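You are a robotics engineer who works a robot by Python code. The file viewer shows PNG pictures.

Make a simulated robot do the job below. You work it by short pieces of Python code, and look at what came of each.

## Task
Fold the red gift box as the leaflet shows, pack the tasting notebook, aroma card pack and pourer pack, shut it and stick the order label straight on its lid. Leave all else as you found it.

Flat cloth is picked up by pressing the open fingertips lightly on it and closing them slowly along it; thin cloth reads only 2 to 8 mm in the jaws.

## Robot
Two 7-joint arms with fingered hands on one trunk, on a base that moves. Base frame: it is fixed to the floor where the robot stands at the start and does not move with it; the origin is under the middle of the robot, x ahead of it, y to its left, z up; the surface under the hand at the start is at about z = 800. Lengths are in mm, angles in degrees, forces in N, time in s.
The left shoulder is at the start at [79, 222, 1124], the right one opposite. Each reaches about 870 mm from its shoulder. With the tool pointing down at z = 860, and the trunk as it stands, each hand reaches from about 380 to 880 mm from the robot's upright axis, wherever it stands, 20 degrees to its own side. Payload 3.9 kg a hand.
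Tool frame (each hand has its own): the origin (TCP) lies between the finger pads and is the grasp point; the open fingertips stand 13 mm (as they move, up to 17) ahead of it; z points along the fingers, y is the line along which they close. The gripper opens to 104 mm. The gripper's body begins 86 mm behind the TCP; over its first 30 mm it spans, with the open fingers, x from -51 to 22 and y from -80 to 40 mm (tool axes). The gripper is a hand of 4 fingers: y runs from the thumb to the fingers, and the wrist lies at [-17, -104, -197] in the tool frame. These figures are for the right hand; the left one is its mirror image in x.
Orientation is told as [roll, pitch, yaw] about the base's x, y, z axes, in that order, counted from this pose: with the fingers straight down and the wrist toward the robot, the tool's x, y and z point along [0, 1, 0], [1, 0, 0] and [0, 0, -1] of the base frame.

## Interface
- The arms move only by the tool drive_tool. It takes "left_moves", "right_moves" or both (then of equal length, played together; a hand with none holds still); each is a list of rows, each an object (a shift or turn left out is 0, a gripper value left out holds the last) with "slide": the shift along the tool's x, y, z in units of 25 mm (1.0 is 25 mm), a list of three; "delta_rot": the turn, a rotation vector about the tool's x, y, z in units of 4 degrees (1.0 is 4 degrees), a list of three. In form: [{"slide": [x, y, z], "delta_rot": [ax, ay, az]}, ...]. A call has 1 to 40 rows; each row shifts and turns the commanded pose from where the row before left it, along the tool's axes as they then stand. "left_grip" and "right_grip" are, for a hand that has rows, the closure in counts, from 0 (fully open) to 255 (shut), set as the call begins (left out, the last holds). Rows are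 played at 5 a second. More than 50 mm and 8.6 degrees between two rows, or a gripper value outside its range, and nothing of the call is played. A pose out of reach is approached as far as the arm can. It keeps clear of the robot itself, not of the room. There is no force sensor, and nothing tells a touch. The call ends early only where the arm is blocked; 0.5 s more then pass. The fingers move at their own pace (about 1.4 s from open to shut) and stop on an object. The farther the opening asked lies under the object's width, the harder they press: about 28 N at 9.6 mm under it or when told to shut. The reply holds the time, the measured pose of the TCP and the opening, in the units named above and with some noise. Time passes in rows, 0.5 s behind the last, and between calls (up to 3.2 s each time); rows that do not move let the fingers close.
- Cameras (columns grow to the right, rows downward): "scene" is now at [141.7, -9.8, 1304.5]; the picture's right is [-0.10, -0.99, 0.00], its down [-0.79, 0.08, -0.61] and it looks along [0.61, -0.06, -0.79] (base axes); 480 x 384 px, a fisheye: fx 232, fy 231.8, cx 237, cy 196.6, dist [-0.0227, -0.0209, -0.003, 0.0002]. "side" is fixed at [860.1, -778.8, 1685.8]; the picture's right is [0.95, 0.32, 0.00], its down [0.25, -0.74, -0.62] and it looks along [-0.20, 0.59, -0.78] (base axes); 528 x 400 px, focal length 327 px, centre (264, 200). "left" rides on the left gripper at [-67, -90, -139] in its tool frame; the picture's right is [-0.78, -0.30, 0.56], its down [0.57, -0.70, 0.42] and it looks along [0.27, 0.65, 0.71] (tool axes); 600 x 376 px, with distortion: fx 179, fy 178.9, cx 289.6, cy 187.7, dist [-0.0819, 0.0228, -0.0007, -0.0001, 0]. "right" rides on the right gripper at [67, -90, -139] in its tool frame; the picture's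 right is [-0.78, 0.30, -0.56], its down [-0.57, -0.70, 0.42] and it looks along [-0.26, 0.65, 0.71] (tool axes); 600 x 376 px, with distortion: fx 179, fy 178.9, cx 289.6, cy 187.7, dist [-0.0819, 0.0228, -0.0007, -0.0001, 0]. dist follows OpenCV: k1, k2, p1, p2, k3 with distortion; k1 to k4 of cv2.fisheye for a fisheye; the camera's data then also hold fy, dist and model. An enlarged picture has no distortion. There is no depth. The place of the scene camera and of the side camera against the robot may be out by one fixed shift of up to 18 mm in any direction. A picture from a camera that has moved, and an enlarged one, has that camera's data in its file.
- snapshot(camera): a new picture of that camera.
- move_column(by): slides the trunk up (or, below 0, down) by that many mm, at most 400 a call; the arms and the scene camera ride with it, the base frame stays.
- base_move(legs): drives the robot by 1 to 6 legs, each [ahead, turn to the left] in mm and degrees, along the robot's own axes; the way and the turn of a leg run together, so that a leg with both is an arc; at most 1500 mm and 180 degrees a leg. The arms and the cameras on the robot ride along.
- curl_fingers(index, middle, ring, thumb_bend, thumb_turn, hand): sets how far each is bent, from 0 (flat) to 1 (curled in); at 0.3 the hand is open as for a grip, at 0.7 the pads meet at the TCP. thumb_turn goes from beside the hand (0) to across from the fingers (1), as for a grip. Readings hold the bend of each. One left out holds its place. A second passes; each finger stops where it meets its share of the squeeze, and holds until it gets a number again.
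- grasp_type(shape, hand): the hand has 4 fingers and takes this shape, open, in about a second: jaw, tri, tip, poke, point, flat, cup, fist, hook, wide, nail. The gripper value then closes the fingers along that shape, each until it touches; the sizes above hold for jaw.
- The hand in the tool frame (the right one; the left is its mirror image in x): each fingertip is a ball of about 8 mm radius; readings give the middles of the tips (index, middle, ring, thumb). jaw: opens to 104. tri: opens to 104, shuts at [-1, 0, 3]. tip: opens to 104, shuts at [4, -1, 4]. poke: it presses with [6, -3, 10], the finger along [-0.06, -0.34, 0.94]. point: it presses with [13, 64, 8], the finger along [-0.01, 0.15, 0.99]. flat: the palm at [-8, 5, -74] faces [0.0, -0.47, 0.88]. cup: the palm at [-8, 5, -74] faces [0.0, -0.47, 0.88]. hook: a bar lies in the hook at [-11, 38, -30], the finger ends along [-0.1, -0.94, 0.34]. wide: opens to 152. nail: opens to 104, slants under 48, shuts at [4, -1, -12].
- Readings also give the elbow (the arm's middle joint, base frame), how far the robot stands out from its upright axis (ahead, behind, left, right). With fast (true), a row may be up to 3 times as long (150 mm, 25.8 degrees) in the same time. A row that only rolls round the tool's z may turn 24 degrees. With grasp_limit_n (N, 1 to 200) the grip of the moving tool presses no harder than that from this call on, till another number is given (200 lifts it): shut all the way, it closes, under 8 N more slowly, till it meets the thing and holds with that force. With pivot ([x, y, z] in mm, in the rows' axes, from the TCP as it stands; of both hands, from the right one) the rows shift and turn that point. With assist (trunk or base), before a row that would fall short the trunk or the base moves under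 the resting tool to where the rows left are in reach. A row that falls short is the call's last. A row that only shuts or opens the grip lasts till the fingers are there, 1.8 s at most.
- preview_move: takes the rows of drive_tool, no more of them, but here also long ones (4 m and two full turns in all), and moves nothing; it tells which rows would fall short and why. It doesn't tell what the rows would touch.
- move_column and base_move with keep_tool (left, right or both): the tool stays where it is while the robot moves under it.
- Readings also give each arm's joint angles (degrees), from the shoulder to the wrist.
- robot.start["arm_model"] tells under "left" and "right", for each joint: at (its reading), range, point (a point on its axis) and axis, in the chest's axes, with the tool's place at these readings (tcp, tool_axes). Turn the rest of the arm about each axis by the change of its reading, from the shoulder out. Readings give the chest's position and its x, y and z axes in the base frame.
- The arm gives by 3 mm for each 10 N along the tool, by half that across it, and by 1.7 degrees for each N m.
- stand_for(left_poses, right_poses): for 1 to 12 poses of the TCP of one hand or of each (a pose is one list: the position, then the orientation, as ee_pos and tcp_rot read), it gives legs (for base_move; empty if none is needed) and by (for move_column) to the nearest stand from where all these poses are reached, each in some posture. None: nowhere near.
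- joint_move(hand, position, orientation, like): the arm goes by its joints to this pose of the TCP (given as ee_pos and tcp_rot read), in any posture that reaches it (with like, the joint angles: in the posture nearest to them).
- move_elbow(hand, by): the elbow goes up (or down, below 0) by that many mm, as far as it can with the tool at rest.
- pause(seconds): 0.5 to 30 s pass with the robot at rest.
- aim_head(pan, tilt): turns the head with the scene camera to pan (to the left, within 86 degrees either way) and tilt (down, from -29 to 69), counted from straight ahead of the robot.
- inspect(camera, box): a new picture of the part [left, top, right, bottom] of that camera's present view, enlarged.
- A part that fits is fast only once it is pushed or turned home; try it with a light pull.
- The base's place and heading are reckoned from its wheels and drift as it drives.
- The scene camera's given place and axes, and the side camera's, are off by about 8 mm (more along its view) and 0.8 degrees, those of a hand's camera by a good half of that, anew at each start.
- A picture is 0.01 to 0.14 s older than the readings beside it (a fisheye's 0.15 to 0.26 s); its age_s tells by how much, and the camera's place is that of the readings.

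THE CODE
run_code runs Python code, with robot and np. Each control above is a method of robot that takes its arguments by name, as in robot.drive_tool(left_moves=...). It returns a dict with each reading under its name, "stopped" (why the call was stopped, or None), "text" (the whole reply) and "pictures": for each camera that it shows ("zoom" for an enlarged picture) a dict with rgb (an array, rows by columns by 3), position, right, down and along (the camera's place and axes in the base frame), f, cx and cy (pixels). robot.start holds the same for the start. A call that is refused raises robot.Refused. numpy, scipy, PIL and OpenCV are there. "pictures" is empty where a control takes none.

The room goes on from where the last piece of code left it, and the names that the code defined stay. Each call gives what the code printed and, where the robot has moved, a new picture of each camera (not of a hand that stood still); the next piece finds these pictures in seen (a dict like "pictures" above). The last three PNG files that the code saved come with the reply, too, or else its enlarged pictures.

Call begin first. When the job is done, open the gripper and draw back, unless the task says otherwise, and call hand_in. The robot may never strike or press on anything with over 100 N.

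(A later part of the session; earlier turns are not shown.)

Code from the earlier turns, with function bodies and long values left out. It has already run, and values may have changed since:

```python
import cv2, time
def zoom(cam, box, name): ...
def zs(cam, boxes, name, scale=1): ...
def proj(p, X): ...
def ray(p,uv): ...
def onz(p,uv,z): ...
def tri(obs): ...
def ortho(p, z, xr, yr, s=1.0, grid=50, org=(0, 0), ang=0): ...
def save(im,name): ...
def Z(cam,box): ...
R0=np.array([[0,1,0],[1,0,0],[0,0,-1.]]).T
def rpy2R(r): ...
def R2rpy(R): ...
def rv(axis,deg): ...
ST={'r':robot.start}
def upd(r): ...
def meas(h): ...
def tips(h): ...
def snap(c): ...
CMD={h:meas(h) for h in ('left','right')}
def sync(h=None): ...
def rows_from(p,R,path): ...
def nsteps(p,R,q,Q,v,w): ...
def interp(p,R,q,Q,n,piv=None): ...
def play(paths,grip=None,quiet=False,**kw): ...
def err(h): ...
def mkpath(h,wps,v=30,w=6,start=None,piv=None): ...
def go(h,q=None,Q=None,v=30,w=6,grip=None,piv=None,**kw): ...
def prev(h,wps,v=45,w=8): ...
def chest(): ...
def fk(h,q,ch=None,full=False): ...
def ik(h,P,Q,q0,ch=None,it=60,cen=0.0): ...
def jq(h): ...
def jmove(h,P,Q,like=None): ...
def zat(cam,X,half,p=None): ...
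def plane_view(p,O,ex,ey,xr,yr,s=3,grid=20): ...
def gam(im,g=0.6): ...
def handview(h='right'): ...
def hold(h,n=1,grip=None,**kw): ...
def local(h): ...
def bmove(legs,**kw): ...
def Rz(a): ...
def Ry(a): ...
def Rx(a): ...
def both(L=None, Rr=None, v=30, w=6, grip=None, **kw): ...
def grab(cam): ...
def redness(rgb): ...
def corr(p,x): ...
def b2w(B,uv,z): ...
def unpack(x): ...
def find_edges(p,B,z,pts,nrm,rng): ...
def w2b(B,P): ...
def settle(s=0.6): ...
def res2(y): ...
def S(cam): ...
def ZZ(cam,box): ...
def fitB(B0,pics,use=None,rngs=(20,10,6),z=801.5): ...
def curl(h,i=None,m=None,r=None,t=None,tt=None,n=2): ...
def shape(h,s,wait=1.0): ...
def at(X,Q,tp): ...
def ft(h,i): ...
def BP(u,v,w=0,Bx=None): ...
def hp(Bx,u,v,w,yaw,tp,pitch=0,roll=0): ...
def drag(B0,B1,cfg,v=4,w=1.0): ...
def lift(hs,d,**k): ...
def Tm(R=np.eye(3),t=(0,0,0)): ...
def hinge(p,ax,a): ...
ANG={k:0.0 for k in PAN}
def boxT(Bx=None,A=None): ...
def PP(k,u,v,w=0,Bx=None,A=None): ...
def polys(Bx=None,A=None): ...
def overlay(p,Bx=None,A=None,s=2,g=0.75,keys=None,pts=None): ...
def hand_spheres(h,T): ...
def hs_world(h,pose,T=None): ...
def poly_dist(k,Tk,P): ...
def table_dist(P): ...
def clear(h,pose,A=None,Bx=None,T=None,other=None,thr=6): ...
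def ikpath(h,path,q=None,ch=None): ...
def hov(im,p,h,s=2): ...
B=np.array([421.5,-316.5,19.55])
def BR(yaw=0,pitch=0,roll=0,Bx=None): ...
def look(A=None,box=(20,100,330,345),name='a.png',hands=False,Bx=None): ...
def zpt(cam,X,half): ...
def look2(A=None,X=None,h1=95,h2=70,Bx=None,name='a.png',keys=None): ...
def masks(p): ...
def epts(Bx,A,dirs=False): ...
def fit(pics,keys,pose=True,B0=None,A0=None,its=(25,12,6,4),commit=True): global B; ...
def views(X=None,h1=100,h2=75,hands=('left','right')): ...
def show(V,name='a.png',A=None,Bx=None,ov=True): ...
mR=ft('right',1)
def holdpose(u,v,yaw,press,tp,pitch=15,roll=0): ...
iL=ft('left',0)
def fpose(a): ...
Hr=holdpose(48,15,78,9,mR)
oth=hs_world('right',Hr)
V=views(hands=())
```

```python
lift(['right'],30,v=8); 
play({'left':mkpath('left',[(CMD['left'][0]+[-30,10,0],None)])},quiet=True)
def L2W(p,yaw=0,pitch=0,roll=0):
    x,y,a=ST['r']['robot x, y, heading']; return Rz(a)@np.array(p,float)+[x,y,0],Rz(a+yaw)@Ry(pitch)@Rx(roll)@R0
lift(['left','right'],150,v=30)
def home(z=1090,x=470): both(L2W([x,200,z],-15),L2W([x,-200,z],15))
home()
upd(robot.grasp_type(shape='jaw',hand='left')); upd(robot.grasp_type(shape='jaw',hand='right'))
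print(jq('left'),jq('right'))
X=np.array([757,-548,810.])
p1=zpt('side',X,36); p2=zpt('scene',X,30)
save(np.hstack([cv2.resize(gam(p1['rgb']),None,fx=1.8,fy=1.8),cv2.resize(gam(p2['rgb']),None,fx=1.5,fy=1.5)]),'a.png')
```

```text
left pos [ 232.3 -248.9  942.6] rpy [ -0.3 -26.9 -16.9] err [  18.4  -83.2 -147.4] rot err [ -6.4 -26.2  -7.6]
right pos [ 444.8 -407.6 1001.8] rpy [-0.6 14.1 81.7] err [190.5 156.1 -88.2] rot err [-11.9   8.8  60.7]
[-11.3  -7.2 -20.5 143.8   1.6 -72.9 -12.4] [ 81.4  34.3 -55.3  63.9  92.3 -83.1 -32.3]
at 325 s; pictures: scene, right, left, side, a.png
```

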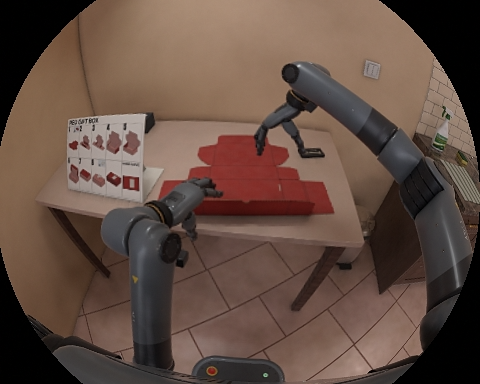

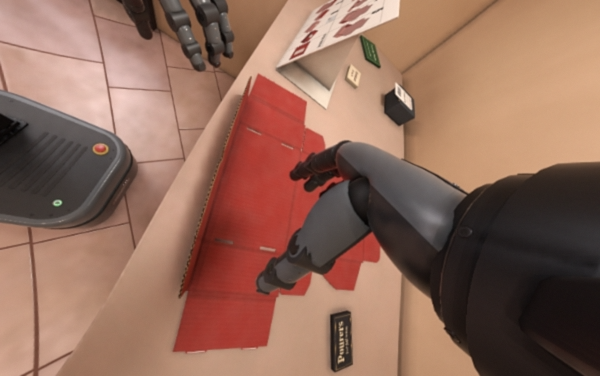

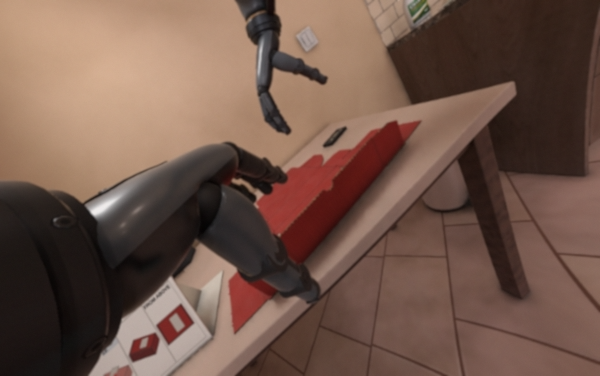

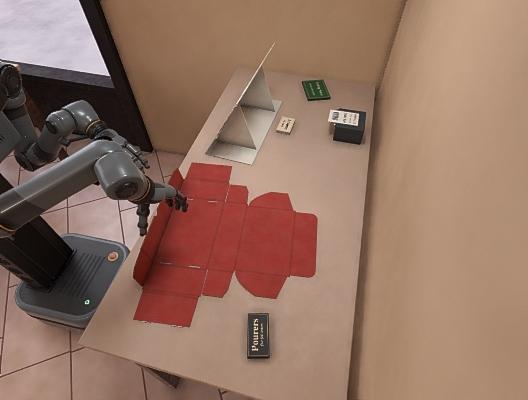

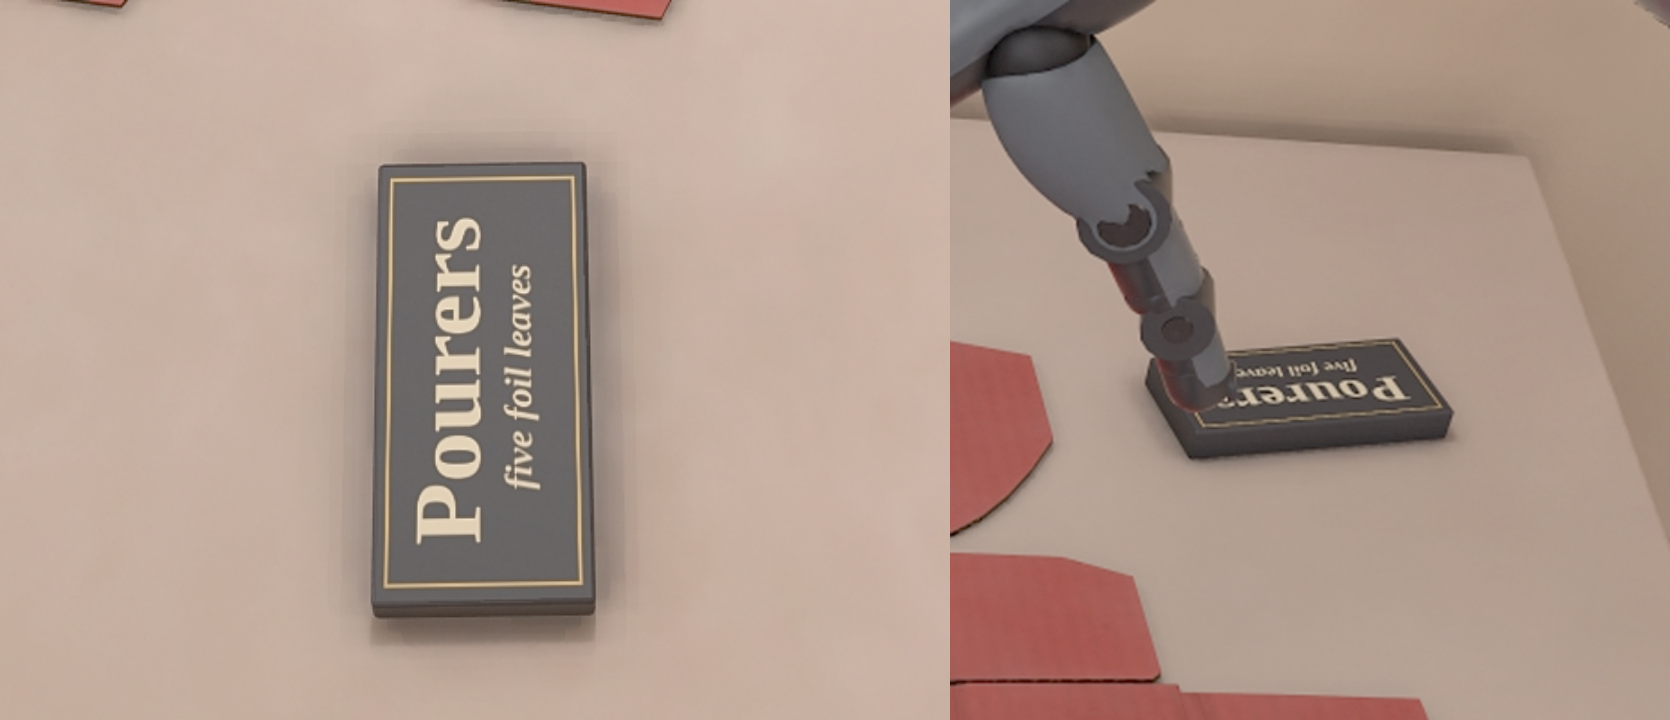

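```python
sync()
def play(paths,grip=None,quiet=False,**kw):
    n=max(len(v) for v in paths.values())
    paths={h:list(v)+[v[-1]]*(n-len(v)) for h,v in paths.items()}
    for i in range(0,n,40):
        a=dict(kw)
        for h,v in paths.items():
            a[h+'_moves']=rows_from(*CMD[h],v[i:i+40])
            if grip and h in grip and i==0: a[h+'_grip']=grip[h]
        r=upd(robot.drive_tool(**a)); ST['last']=r
        for h,v in paths.items(): CMD[h]=v[i:i+40][-1]
        extra=[l for l in r['text'].split('\n') if l.split(':')[0] not in robot.start]
        if extra: print('REPLY:',extra)
        bad=any(np.linalg.norm(meas(h)[0]-CMD[h][0])>25 for h in paths)
        if r['stopped'] or bad or any('short' in l for l in extra):
            for h in paths: print(h,'cmd was',CMD[h][0],'meas',meas(h)[0],jq(h))
            for h in paths: sync(h)
            raise RuntimeError('stopped')
    if not quiet:
        for h in paths: err(h)
    return r
QH=[48,70,-30,128,65,-90,45]
def jhome(h,z=1090,x=490):
    P,Q=L2W([x,200 if h=='left' else -200,z],-15 if h=='left' else 15)
    jmove(h,P,Q,ik(h,P,Q,QH,cen=0.1)[0])
jhome('right'); jhome('left')
pc=onz(p1,np.array([(380,166),(585,163),(594,600),(372,602)])/1.8,815)
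X1,e=tri([(p1,np.array((372,602))/1.8),(p2,np.array((1453-950,410))/1.5)]); print(X1,e)
X1,e=tri([(p1,np.array((594,600))/1.8),(p2,np.array((1399-950,338))/1.5)]); print(X1,e)
print(pc,pc.mean(0),np.linalg.norm(pc-np.roll(pc,1,0),axis=1))
```

```text
right pos [ 274.5 -561.3 1090.5] rpy [ 0.   0.  20.9] err [0.3 0.4 0.5] rot err [0.  0.  0.1]
[ 42.8  87.7 -18.7 137.8  80.8 -77.2  48.2]
left pos [ 233.9 -164.3 1088.8] rpy [ 0.   0.1 -9.3] err [ 0.1 -0.6 -1.2] rot err [ 0.   0.1 -0.1]
[ 41.9  87.2 -17.2 137.9  80.8 -78.5  48.5]
[ 750.  -612.1  811.1] [1.5219728938936439, 1.5219728938937782]
[ 801.8 -594.8  810.2] [1.8367963626566863, 1.836796362656736]
[[ 716.5 -510.4  815. ]
 [ 768.  -492.8  815. ]
 [ 802.7 -594.   815. ]
 [ 751.  -611.4  815. ]] [ 759.5 -552.2  815. ] [106.7  54.5 107.   54.5]
at 335 s; pictures: scene, right, left, side
```

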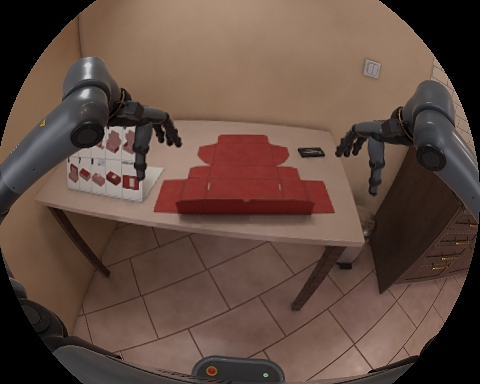

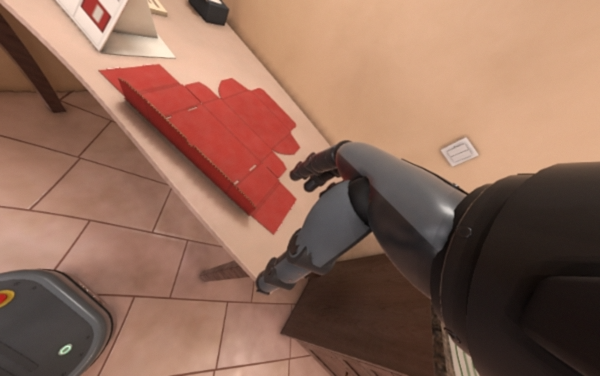

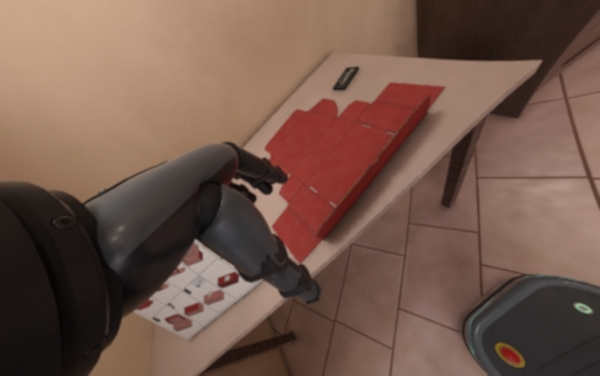

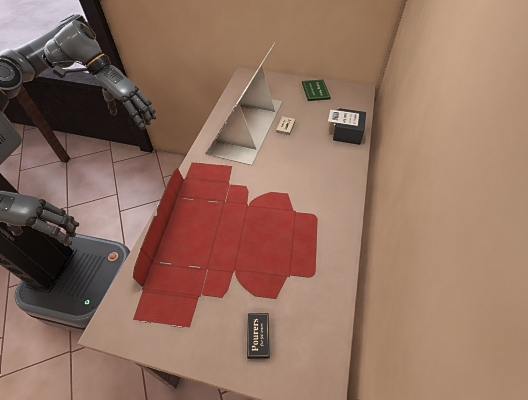

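```python
both(L2W([480,130,1120],-20),L2W([520,-200,1090],15))
bmove([[275,0]])
upd(robot.aim_head(pan=-15,tilt=48))
V=views(); 
fit([V[0]],['F'],commit=False); fit([V[1]],['F'],commit=False); fit(V[2:],['F'],commit=False)
Qg=Rz(18.9)@R0; Pg=np.array([759.5,-552,813.])+Qg@[8,0,0]
Qp=Rz(4)@R0; Pp=np.array([868,-540,813.])+Qp@[8,0,0]
prev('right',[(Pg+[0,0,100],Qg),(Pg,Qg),(Pg+[0,0,30],Qg),(Pp+[0,0,30],Qp),(Pp,Qp)])
```

```text
REPLY: ["left joints allow a turn about the tool's z of: [210.0, -150.0]", "right joints allow a turn about the tool's z of: [160.0, -200.0]"]
left pos [ 229.4 -236.  1120. ] rpy [  0.1   0.2 -14.1] err [-1.5 -1.6  0. ] rot err [0.1 0.2 0.1]
right pos [ 304.2 -558.3 1089. ] rpy [ 0.   0.1 21. ] err [ 0.2  0.3 -1. ] rot err [-0.   0.1  0.2]
[36.9, -385.1, 4.9] [608.0, 243.0, 535.0, 556.0]
B [448.3, -312.2, 10.7] {'F': (83.1, 0.2)} n [272] med 0.76
B [451.9, -314.1, 10.7] {'F': (83.6, 33.3)} n [160] med 0.70
B [450.6, -313.0, 10.7] {'F': (81.0, 0.1)} n [231, 201] med 1.70
every row is in reach
right fingertips at the last pose, as now bent (base frame): [[924.0, -515.0, 814.0], [926.0, -538.0, 812.0], [928.0, -562.0, 815.0], [806.0, -535.0, 815.0]]
at 348 s; pictures: scene, right, left, side, 362_zoom.png, 364_zoom.png
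```

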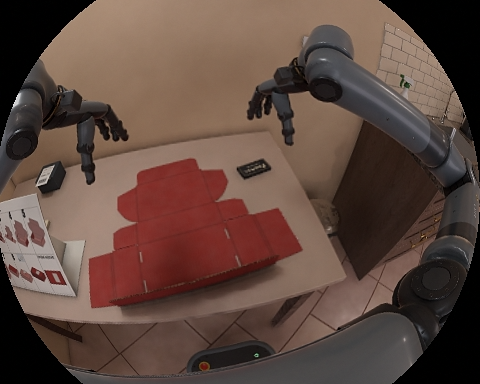

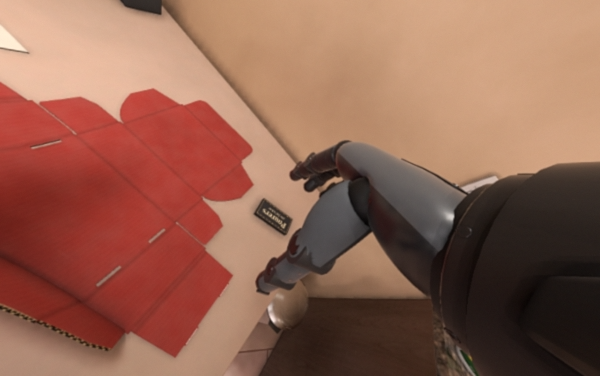

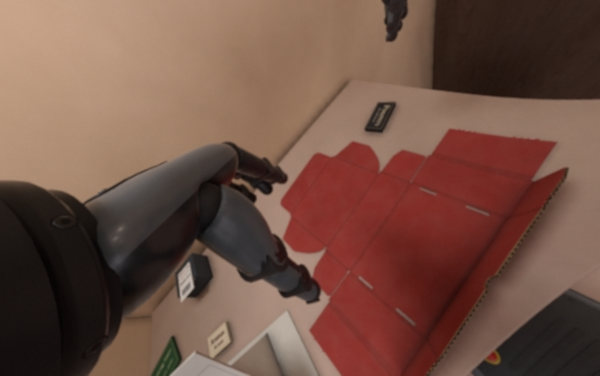

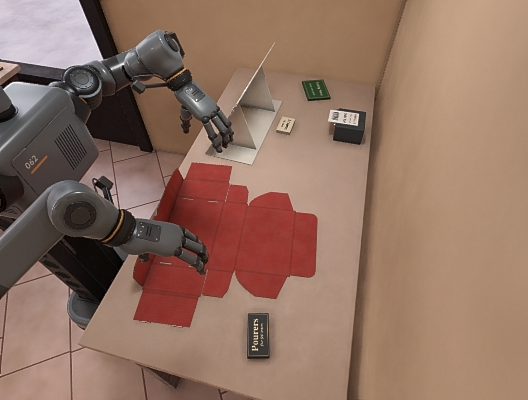

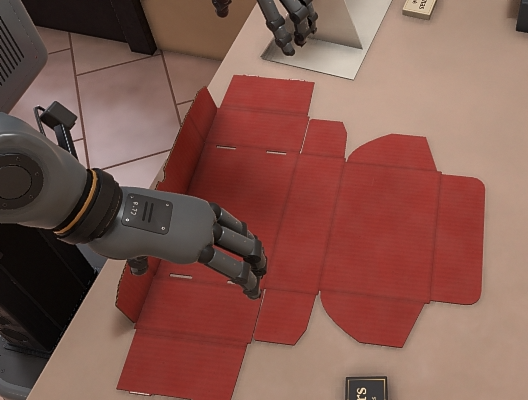

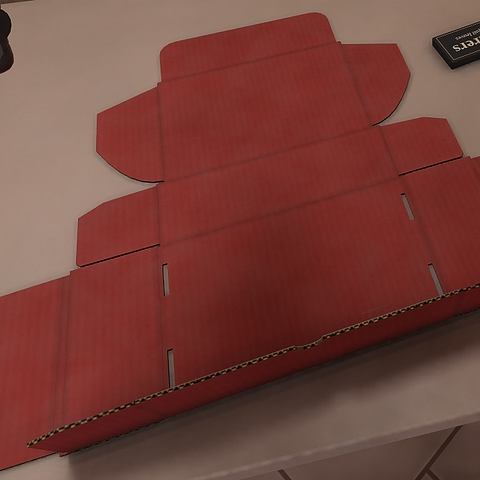

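```python
robot_keys=set(robot.start)|{"left joints allow a turn about the tool's z of","right joints allow a turn about the tool's z of"}
import inspect as _i
def play(paths,grip=None,quiet=False,**kw):
    n=max(len(v) for v in paths.values())
    paths={h:list(v)+[v[-1]]*(n-len(v)) for h,v in paths.items()}
    for i in range(0,n,40):
        a=dict(kw)
        for h,v in paths.items():
            a[h+'_moves']=rows_from(*CMD[h],v[i:i+40])
            if grip and h in grip and i==0: a[h+'_grip']=grip[h]
        r=upd(robot.drive_tool(**a)); ST['last']=r
        for h,v in paths.items(): CMD[h]=v[i:i+40][-1]
        extra=[l for l in r['text'].split('\n') if l.split(':')[0] not in robot_keys]
        if extra: print('REPLY:',extra)
        bad=any(np.linalg.norm(meas(h)[0]-CMD[h][0])>25 for h in paths)
        if r['stopped'] or bad or any('short' in l for l in extra):
            for h in paths: print(h,'cmd was',CMD[h][0],'meas',meas(h)[0],jq(h))
            for h in paths: sync(h)
            raise RuntimeError('stopped')
    if not quiet:
        for h in paths: err(h)
    return r
Qg=Rz(18.9)@R0; Pg=np.array([762,-553.5,814.])+Qg@[5,0,0]
go('right',Pg+[0,0,70],Qg,grip=55)
go('right',Pg+[0,0,12],v=15); settle(); print(ST['r']['right_gripper_width'],tips('right'))
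p1=zpt('side',Pg,45); p2=zpt('right',Pg,90)
save(np.hstack([cv2.resize(gam(p1['rgb']),(792,600)),cv2.resize(gam(p2['rgb']),(957,600))]),'a.png')
```

```text
right pos [ 757.9 -549.7  886.3] rpy [ 0.3  0.1 19.2] err [-2.5 -0.9  2.3] rot err [0.3 0.2 0.3]
right pos [ 756.9 -548.3  826.3] rpy [ 0.3  0.  19.1] err [-3.5  0.5  0.3] rot err [0.3 0.1 0.2]
82.4 [[ 800.1 -521.4  823. ]
 [ 807.1 -543.1  822.7]
 [ 814.  -564.   825.8]
 [ 710.  -564.5  823.4]]
at 357 s; pictures: scene, right, side, a.png
```

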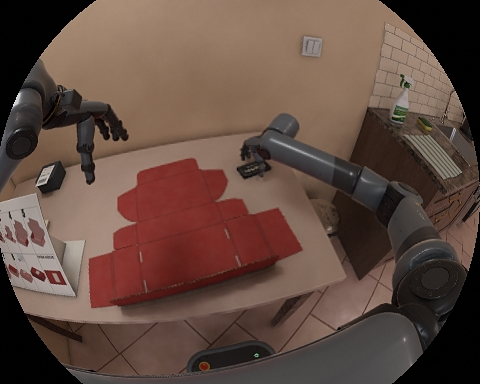

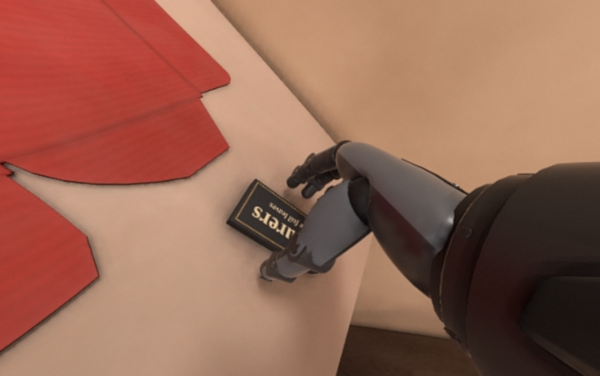

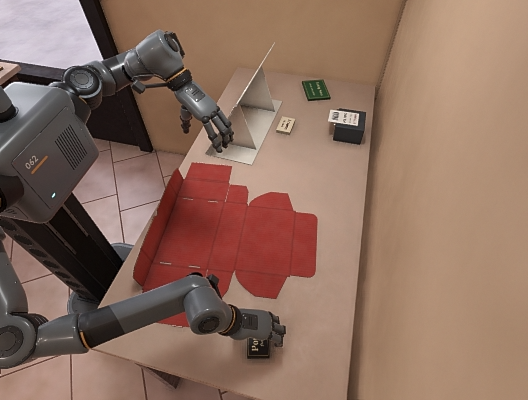

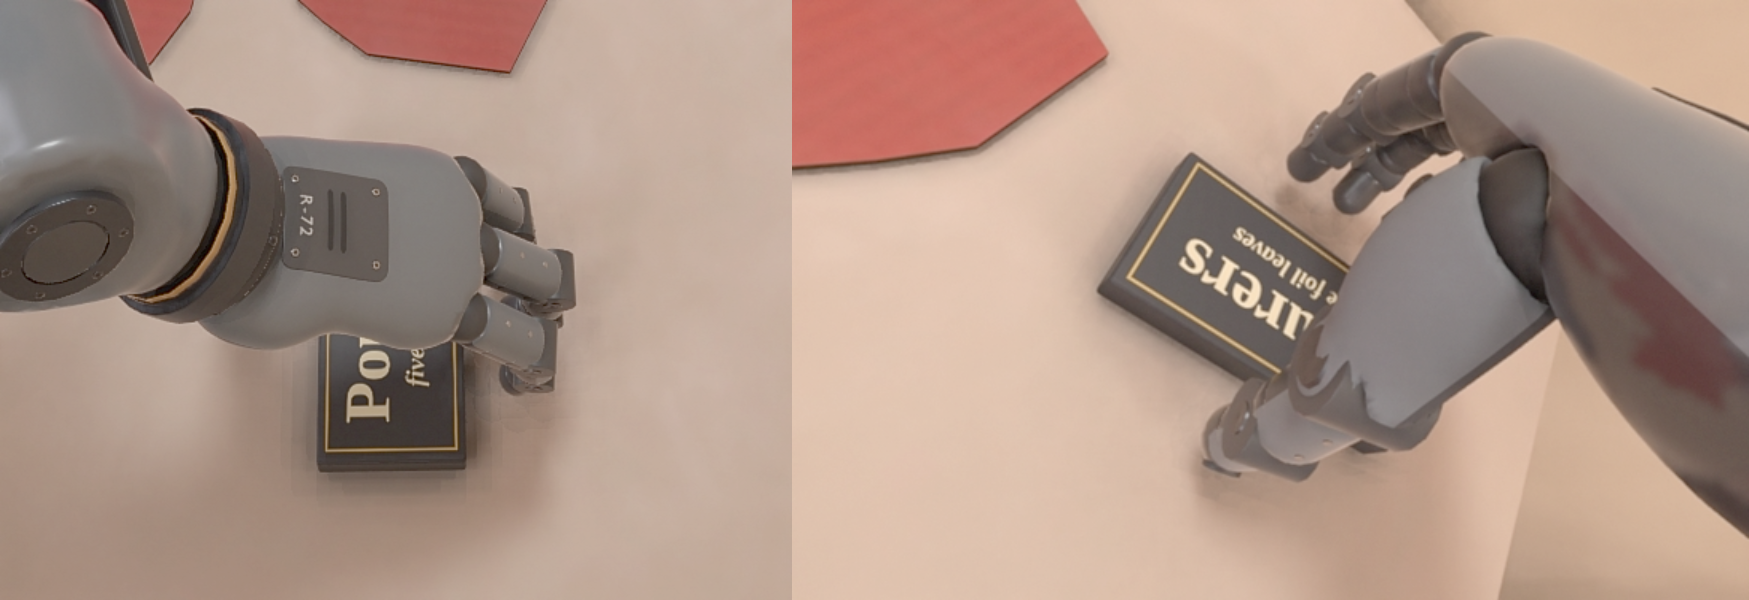

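```python
go('right',Pg+[3,0,-0.5],v=5); settle()
hold('right',8,255,grasp_limit_n=12); print(ST['r']['right_gripper_width'],ST['r']['right_fingertips']); err('right')
lift(['right'],25,v=6); settle(); print(ST['r']['right_gripper_width'])
p1=zpt('side',Pg,45); p2=zpt('right',Pg+[0,0,25],90)
save(np.hstack([cv2.resize(gam(p1['rgb']),(792,600)),cv2.resize(gam(p2['rgb']),(957,600))]),'a.png')
```

```text
right pos [ 759.6 -549.1  815. ] rpy [ 0.2 -0.2 19.1] err [-3.8 -0.3  1.5] rot err [ 0.3 -0.1  0.2]
48.9 [[9.6, 30.9, 4.1], [-10.5, 31.6, 3.4], [-32.0, 30.9, 0.6], [-0.1, -35.7, 2.6]]
right pos [ 759.6 -549.   815.1] rpy [ 0.3 -0.3 19.1] err [-3.8 -0.2  1.6] rot err [ 0.4 -0.2  0.2]
49.1
at 370 s; pictures: scene, right, side, a.png
```

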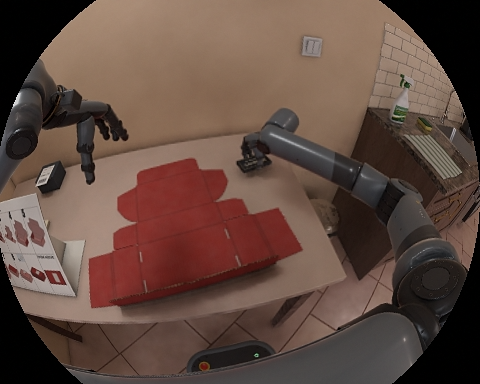

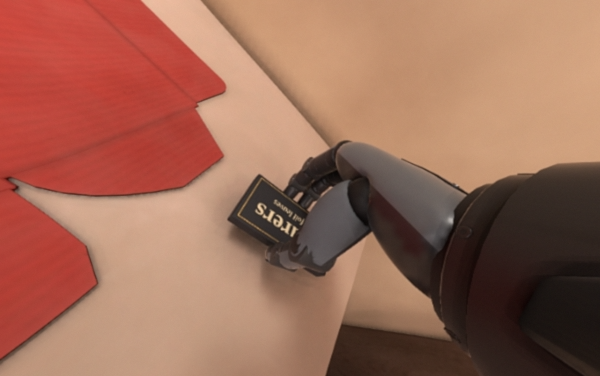

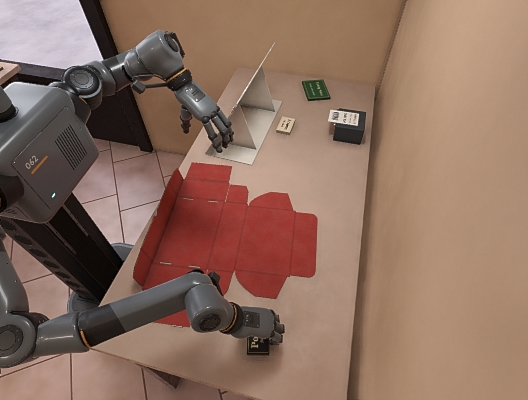

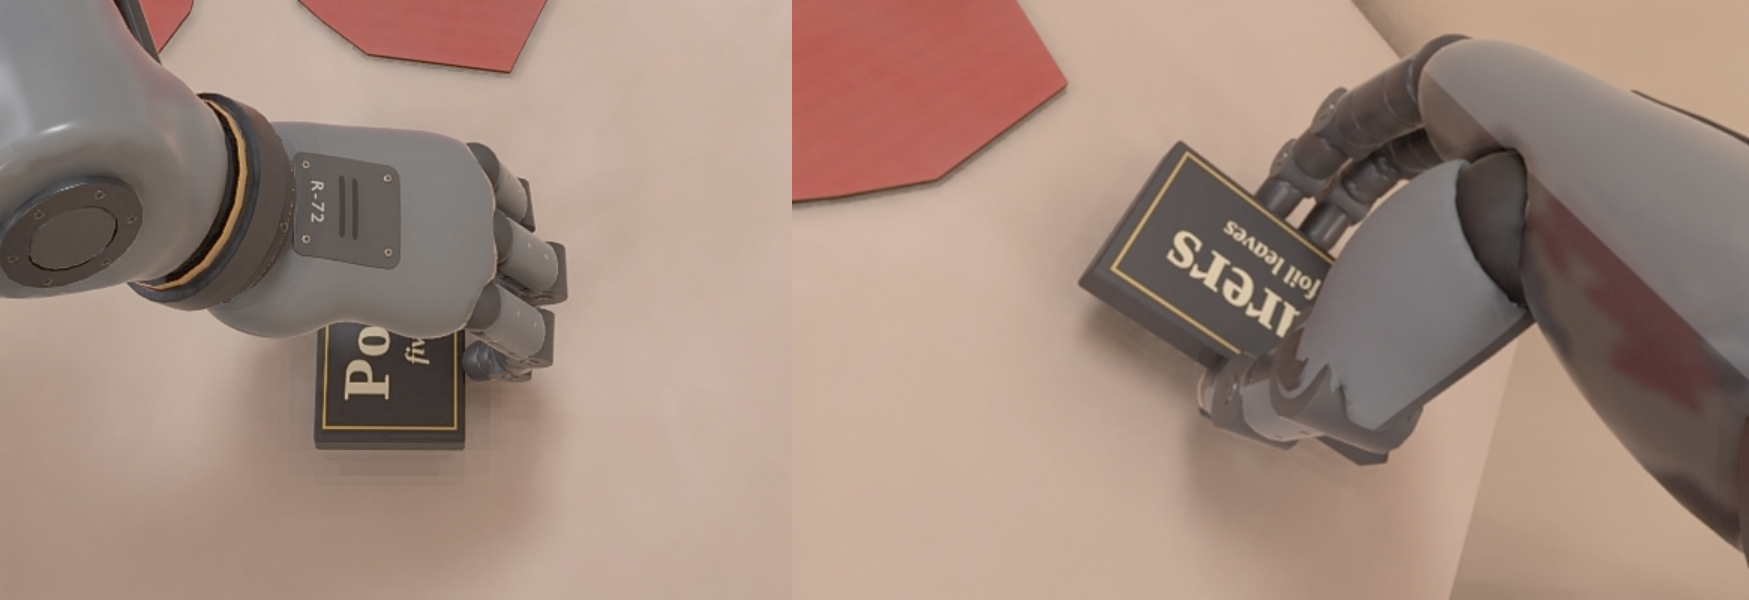

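```python
Pp=np.array([872,-535,814.])
go('right',Pp+[0,0,22],Qp,v=15); go('right',Pp+[0,0,1],v=5); settle(); err('right')
hold('right',6,60); print(ST['r']['right_gripper_width'])
lift(['right'],40,v=10)
go('right',*L2W([540,-200,1090],15),grip=0)
p=zpt('side',Pp,40); save(gam(p['rgb']),'a.png')
```

```text
right pos [ 871.2 -533.1  839.7] rpy [0.2 0.  4.1] err [-0.8  1.9  3.7] rot err [0.2 0.  0.1]
right pos [ 868.8 -534.3  817.6] rpy [0.2 0.  4.1] err [-3.2  0.7  2.6] rot err [0.2 0.  0.1]
right pos [ 868.9 -534.4  818. ] rpy [ 0.2 -0.1  4.1] err [-3.1  0.6  3. ] rot err [ 0.2 -0.1  0.1]
80.6
right pos [ 590.8 -539.4 1092.7] rpy [ 0.2 -0.1 19.8] err [-0.8 -1.2  2.7] rot err [ 0.2 -0.  -0.1]
at 386 s; pictures: scene, right, side, a.png
```

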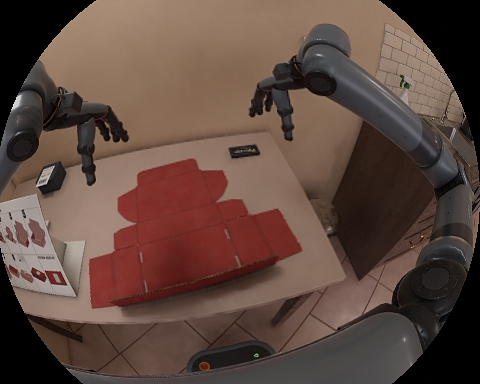

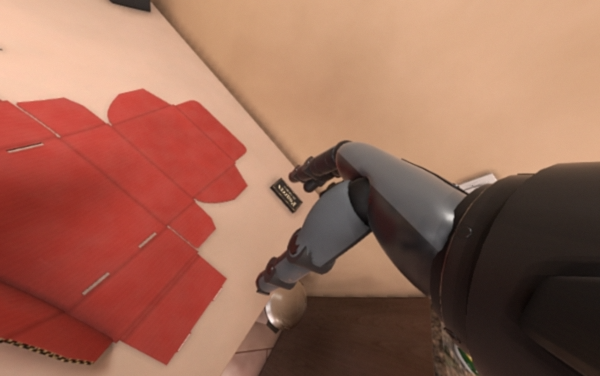

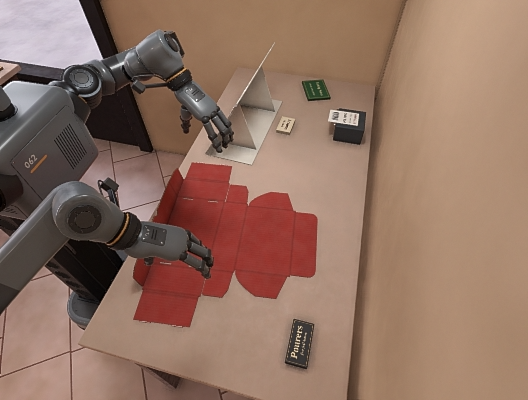

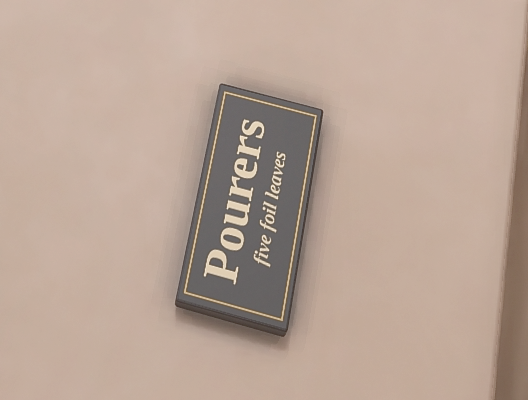

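```python
bmove([[0,17],[-235,0],[0,-17]])
upd(robot.aim_head(pan=-35,tilt=45)); pk=S('scene'); save(cv2.resize(gam(pk['rgb']),None,fx=2,fy=2),'b.png')
upd(robot.aim_head(pan=5,tilt=48))
V=views(); 
Bs,_=fit([V[0]],['F'],commit=False); fit([V[1]],['F'],commit=False); fit(V[2:],[],commit=False)
fit(V[1:],[])
def pinchF(h,Bx,v,dw=0):
    Q=BR(0,-(90-ANG['F']),0,Bx); return PP('F',-133,v,-0.75,Bx)+[0,0,dw],Q
Bt=np.array([395,-615,3.5])
for h,v in (('left',98),('right',-98)):
    prev(h,[pinchF(h,B,v,80),pinchF(h,B,v),pinchF(h,Bt,v)])
```

```text
[-186.6, -472.1, 4.9] [618.0, 239.0, 535.0, 553.0]
B [448.3, -312.2, 10.7] {'F': (83.2, 0.2)} n [292] med 0.72
B [447.1, -315.8, 10.8] {'F': (83.6, 33.3)} n [167] med 0.79
B [447.4, -312.6, 10.8] {} n [213, 323] med 0.99
B [447.4, -313.5, 10.7] {} n [159, 209, 340] med 1.01
every row is in reach
left fingertips at the last pose, as now bent (base frame): [[359.0, -532.0, 855.0], [358.0, -509.0, 854.0], [356.0, -485.0, 858.0], [240.0, -528.0, 844.0]]
every row is in reach
right fingertips at the last pose, as now bent (base frame): [[368.0, -702.0, 854.0], [371.0, -725.0, 853.0], [373.0, -749.0, 856.0], [252.0, -721.0, 843.0]]
at 403 s; pictures: scene, right, left, side, b.png
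```

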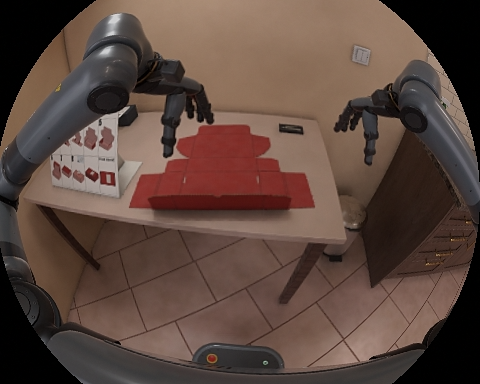

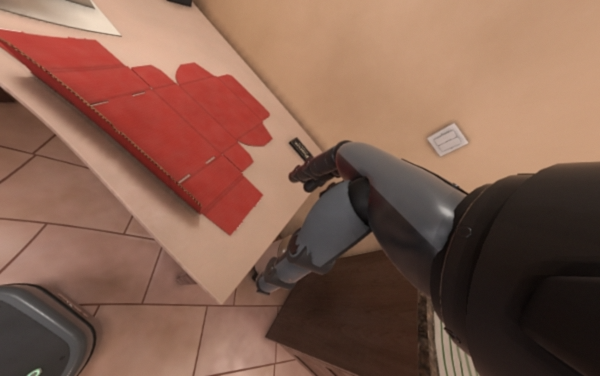

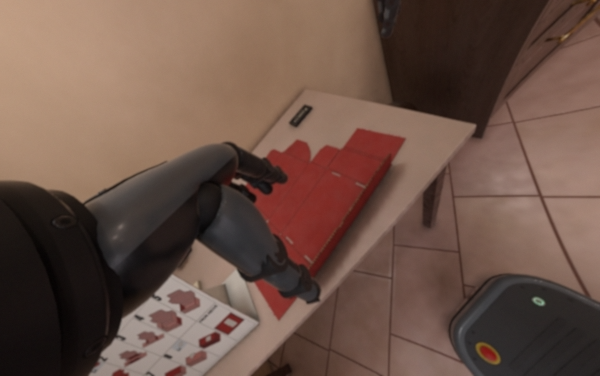

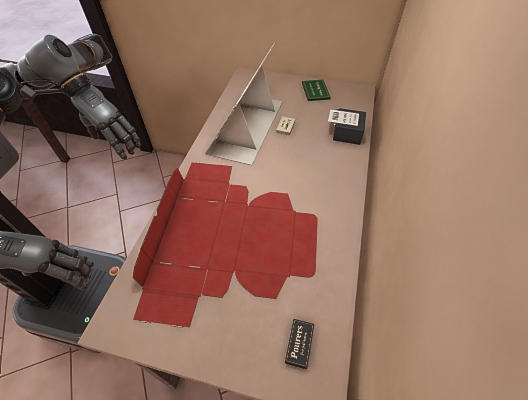

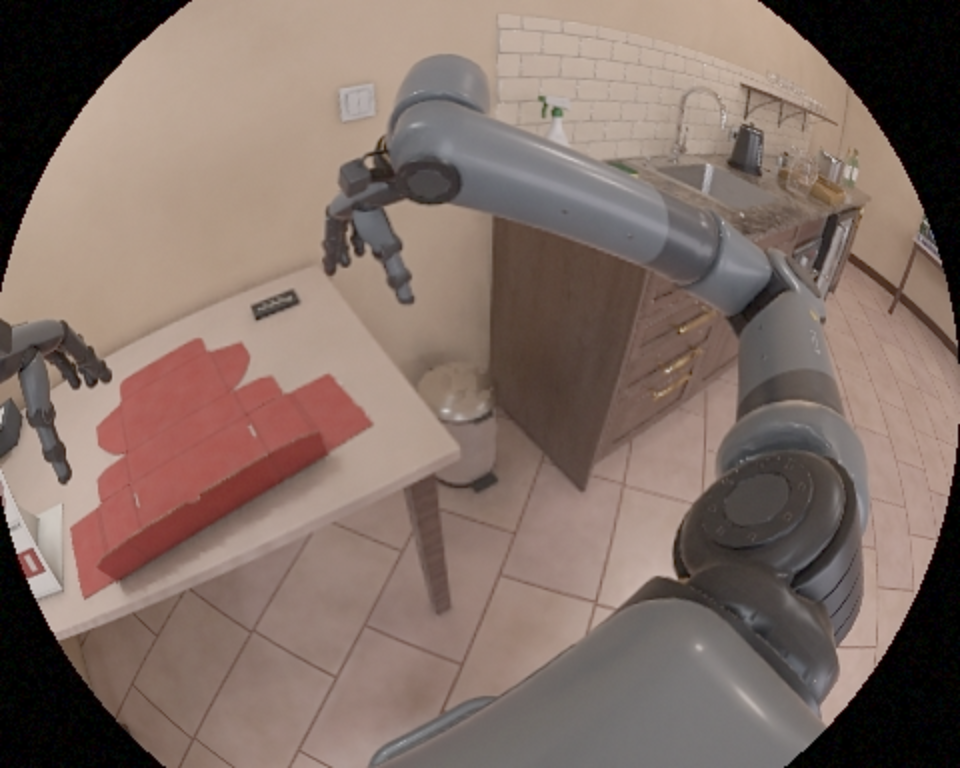

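```python
print('counter corner',onz(pk,[(585/2,490/2),(492/2,402/2)],0),'leg',onz(pk,[(442/2,612/2)],0))
both(pinchF('left',B,98,70),pinchF('right',B,-98,70),grip={'left':130,'right':130})
both(pinchF('left',B,98),pinchF('right',B,-98),v=12); settle()
play({h:[CMD[h]]*8 for h in CMD},grip={'left':255,'right':255},grasp_limit_n=8)
for h in CMD: print(ST['r'][h+'_gripper_width'],ST['r'][h+'_fingertips'])
V=views(); fit(V[:2],['F'],commit=False); show(V,ov=False)
```

```text
counter corner [[  494.5 -1283.9     0. ]
 [ 1017.4 -1221.1     0. ]] leg [[ 357.  -652.4    0. ]]
left pos [ 339.9 -235.6  922.5] rpy [ 0.2 -6.5 10.8] err [-1.6 -1.8  1.4] rot err [ 0.2 -0.1  0.1]
right pos [ 378.6 -425.1  919.7] rpy [-0.2 -6.2 11. ] err [ 0.8  1.3 -1.4] rot err [-0.2  0.2  0.3]
left pos [ 342.5 -234.4  852.2] rpy [ 0.1 -6.5 10.6] err [ 1.  -0.6  1.1] rot err [ 0.1 -0.1 -0.1]
right pos [ 378.1 -426.2  851.2] rpy [-0.1 -6.3 11. ] err [0.3 0.2 0.1] rot err [-0.1  0.1  0.3]
left pos [ 342.5 -234.7  852.1] rpy [ 0.2 -6.5 10.5] err [ 1.  -0.9  1. ] rot err [ 0.2 -0.1 -0.2]
right pos [ 378.2 -426.2  851.1] rpy [-0.1 -6.3 11.1] err [ 0.4  0.2 -0. ] rot err [-0.1  0.1  0.4]
0.0 [[-7.2, 3.9, 3.6], [10.7, 4.9, 3.8], [30.6, 3.1, 0.2], [-0.2, -11.6, 1.8]]
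0.0 [[6.8, 3.3, 3.9], [-10.6, 2.8, 4.0], [-30.3, 2.7, 1.5], [0.0, -12.2, 3.3]]
B [448.1, -313.5, 10.3] {'F': (80.9, 0.2)} n [256, 139] med 0.78
at 414 s; pictures: scene, right, left, side, a.png
```

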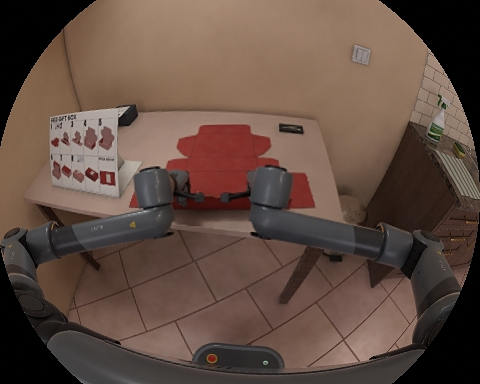

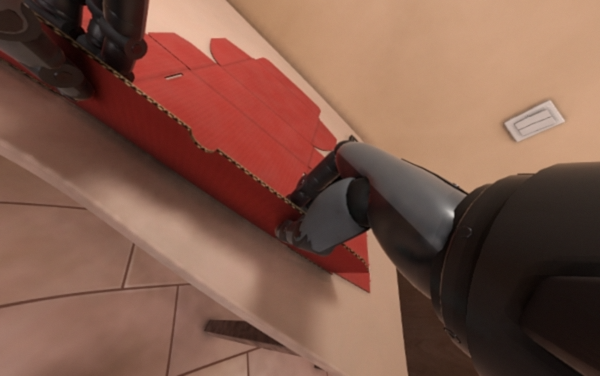

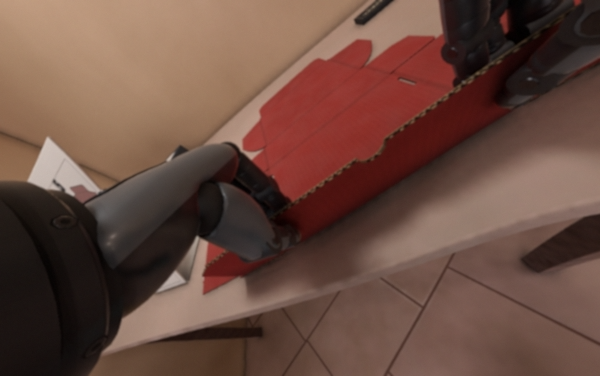

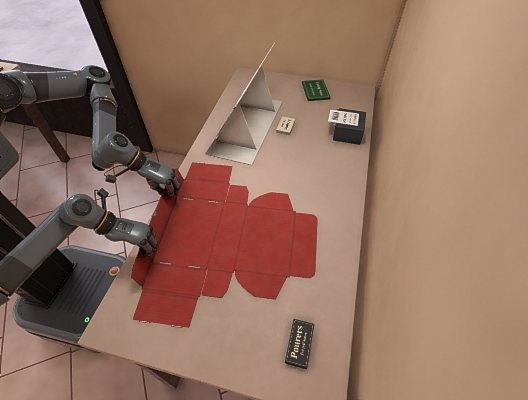

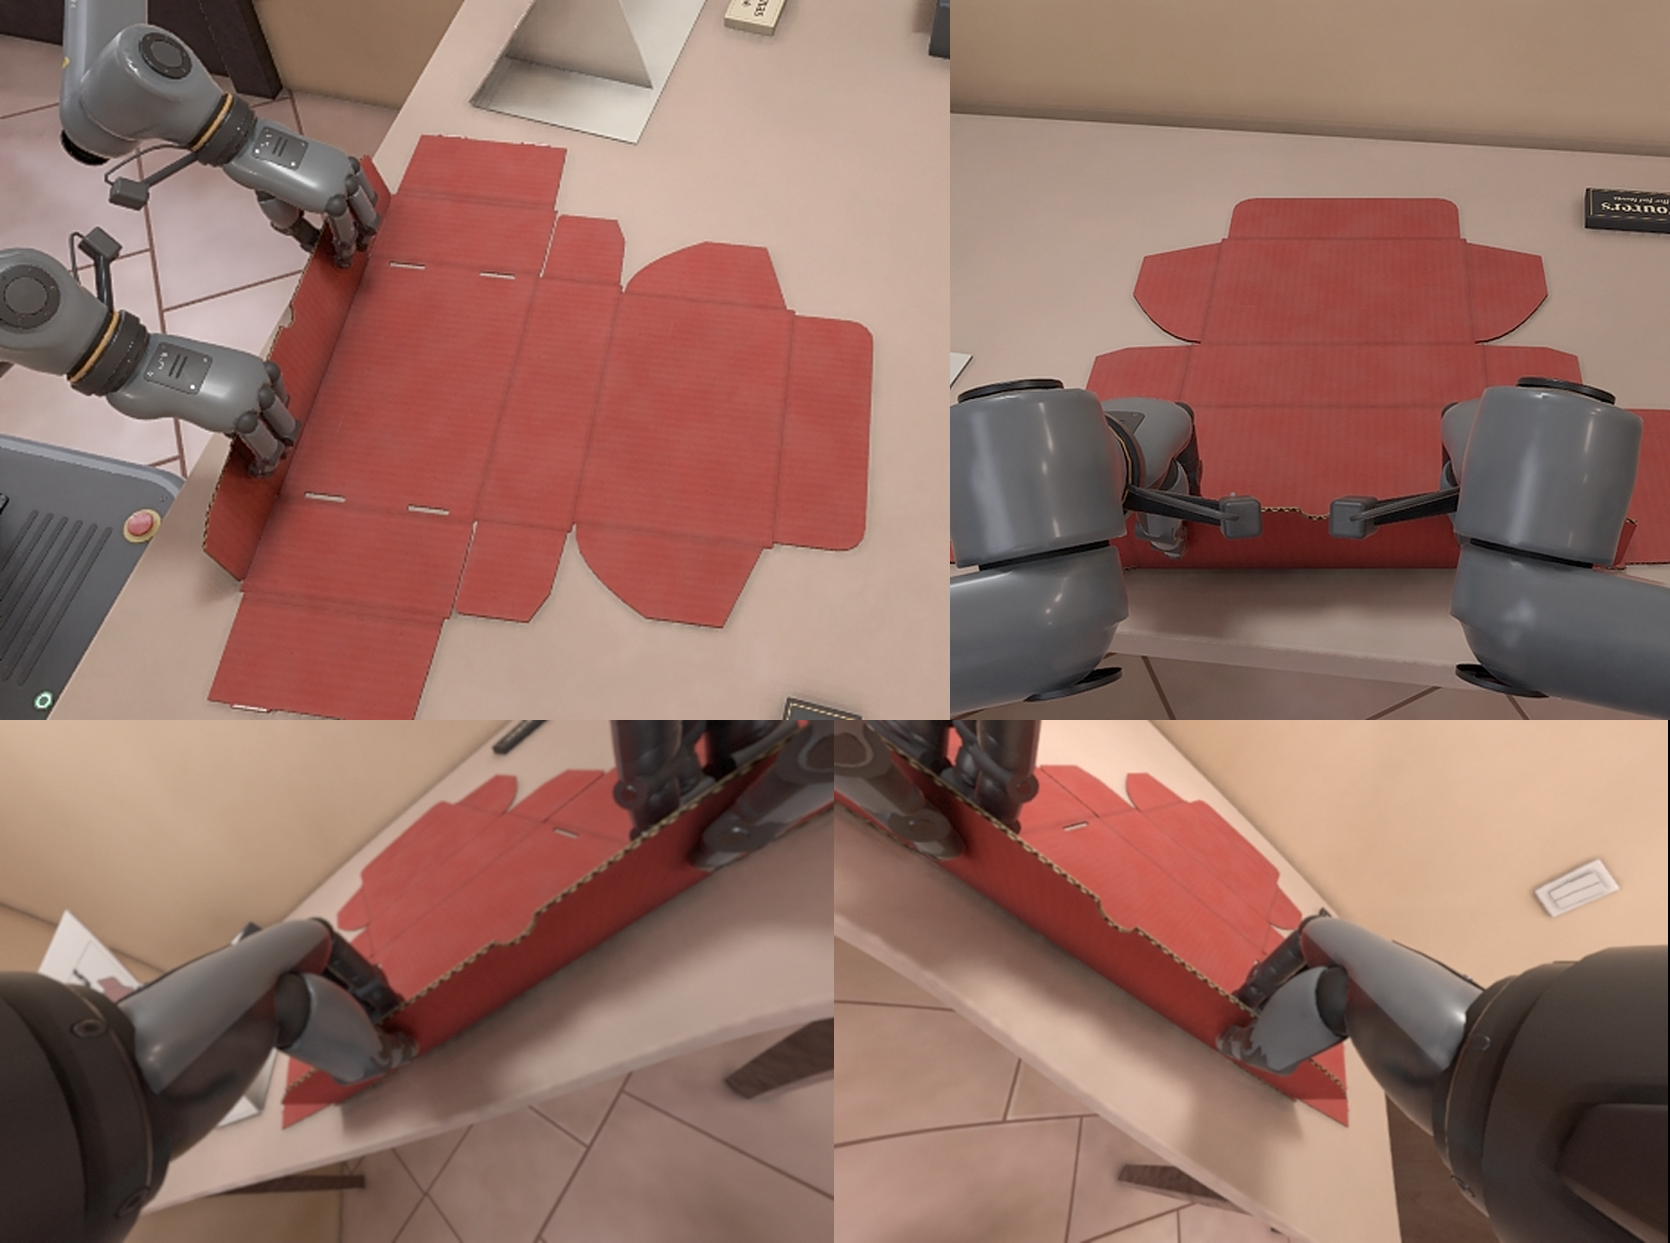

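```python
def carry(B0,wps,hs=('left','right'),v=10,w=1.5,dz=0):
    T0=Tm(Rz(B0[2]),(B0[0],B0[1],0)); rel={h:np.linalg.inv(T0)@Tm(CMD[h][1],CMD[h][0]) for h in hs}
    paths={h:[] for h in hs}; Bp=np.array(B0,float)
    for B1 in wps:
        B1=np.array(B1,float); n=int(max(np.linalg.norm((B1-Bp)[:2])/v,abs(B1[2]-Bp[2])/w))+1
        for i in range(1,n+1):
            b=Bp+(B1-Bp)*i/n
            for h in hs: M=Tm(Rz(b[2]),(b[0],b[1],dz))@rel[h]; paths[h].append((M[:3,3],M[:3,:3]))
        Bp=B1
    play(paths); settle()
lift(['left','right'],2)
carry(B,[(400,-370,3.5),(402,-612,3.5)])
upd(robot.aim_head(pan=-12,tilt=48))
B=np.array([402,-612,3.5]); V=views(); fit(V[:2],['F'],commit=False); show(V)
```

```text
left pos [ 306.2 -521.5  855.5] rpy [ 0.1 -6.5  3.3] err [-0.7 -1.9  2.4] rot err [ 0.1 -0.1 -0.2]
right pos [ 319.9 -716.   853.6] rpy [ 0.  -6.4  3.4] err [ 1.1 -0.7  0.5] rot err [-0.   0.  -0.1]
B [402.9, -608.1, 3.4] {'F': (78.0, 0.3)} n [150, 153] med 0.93
at 424 s; pictures: scene, right, left, side, a.png
```

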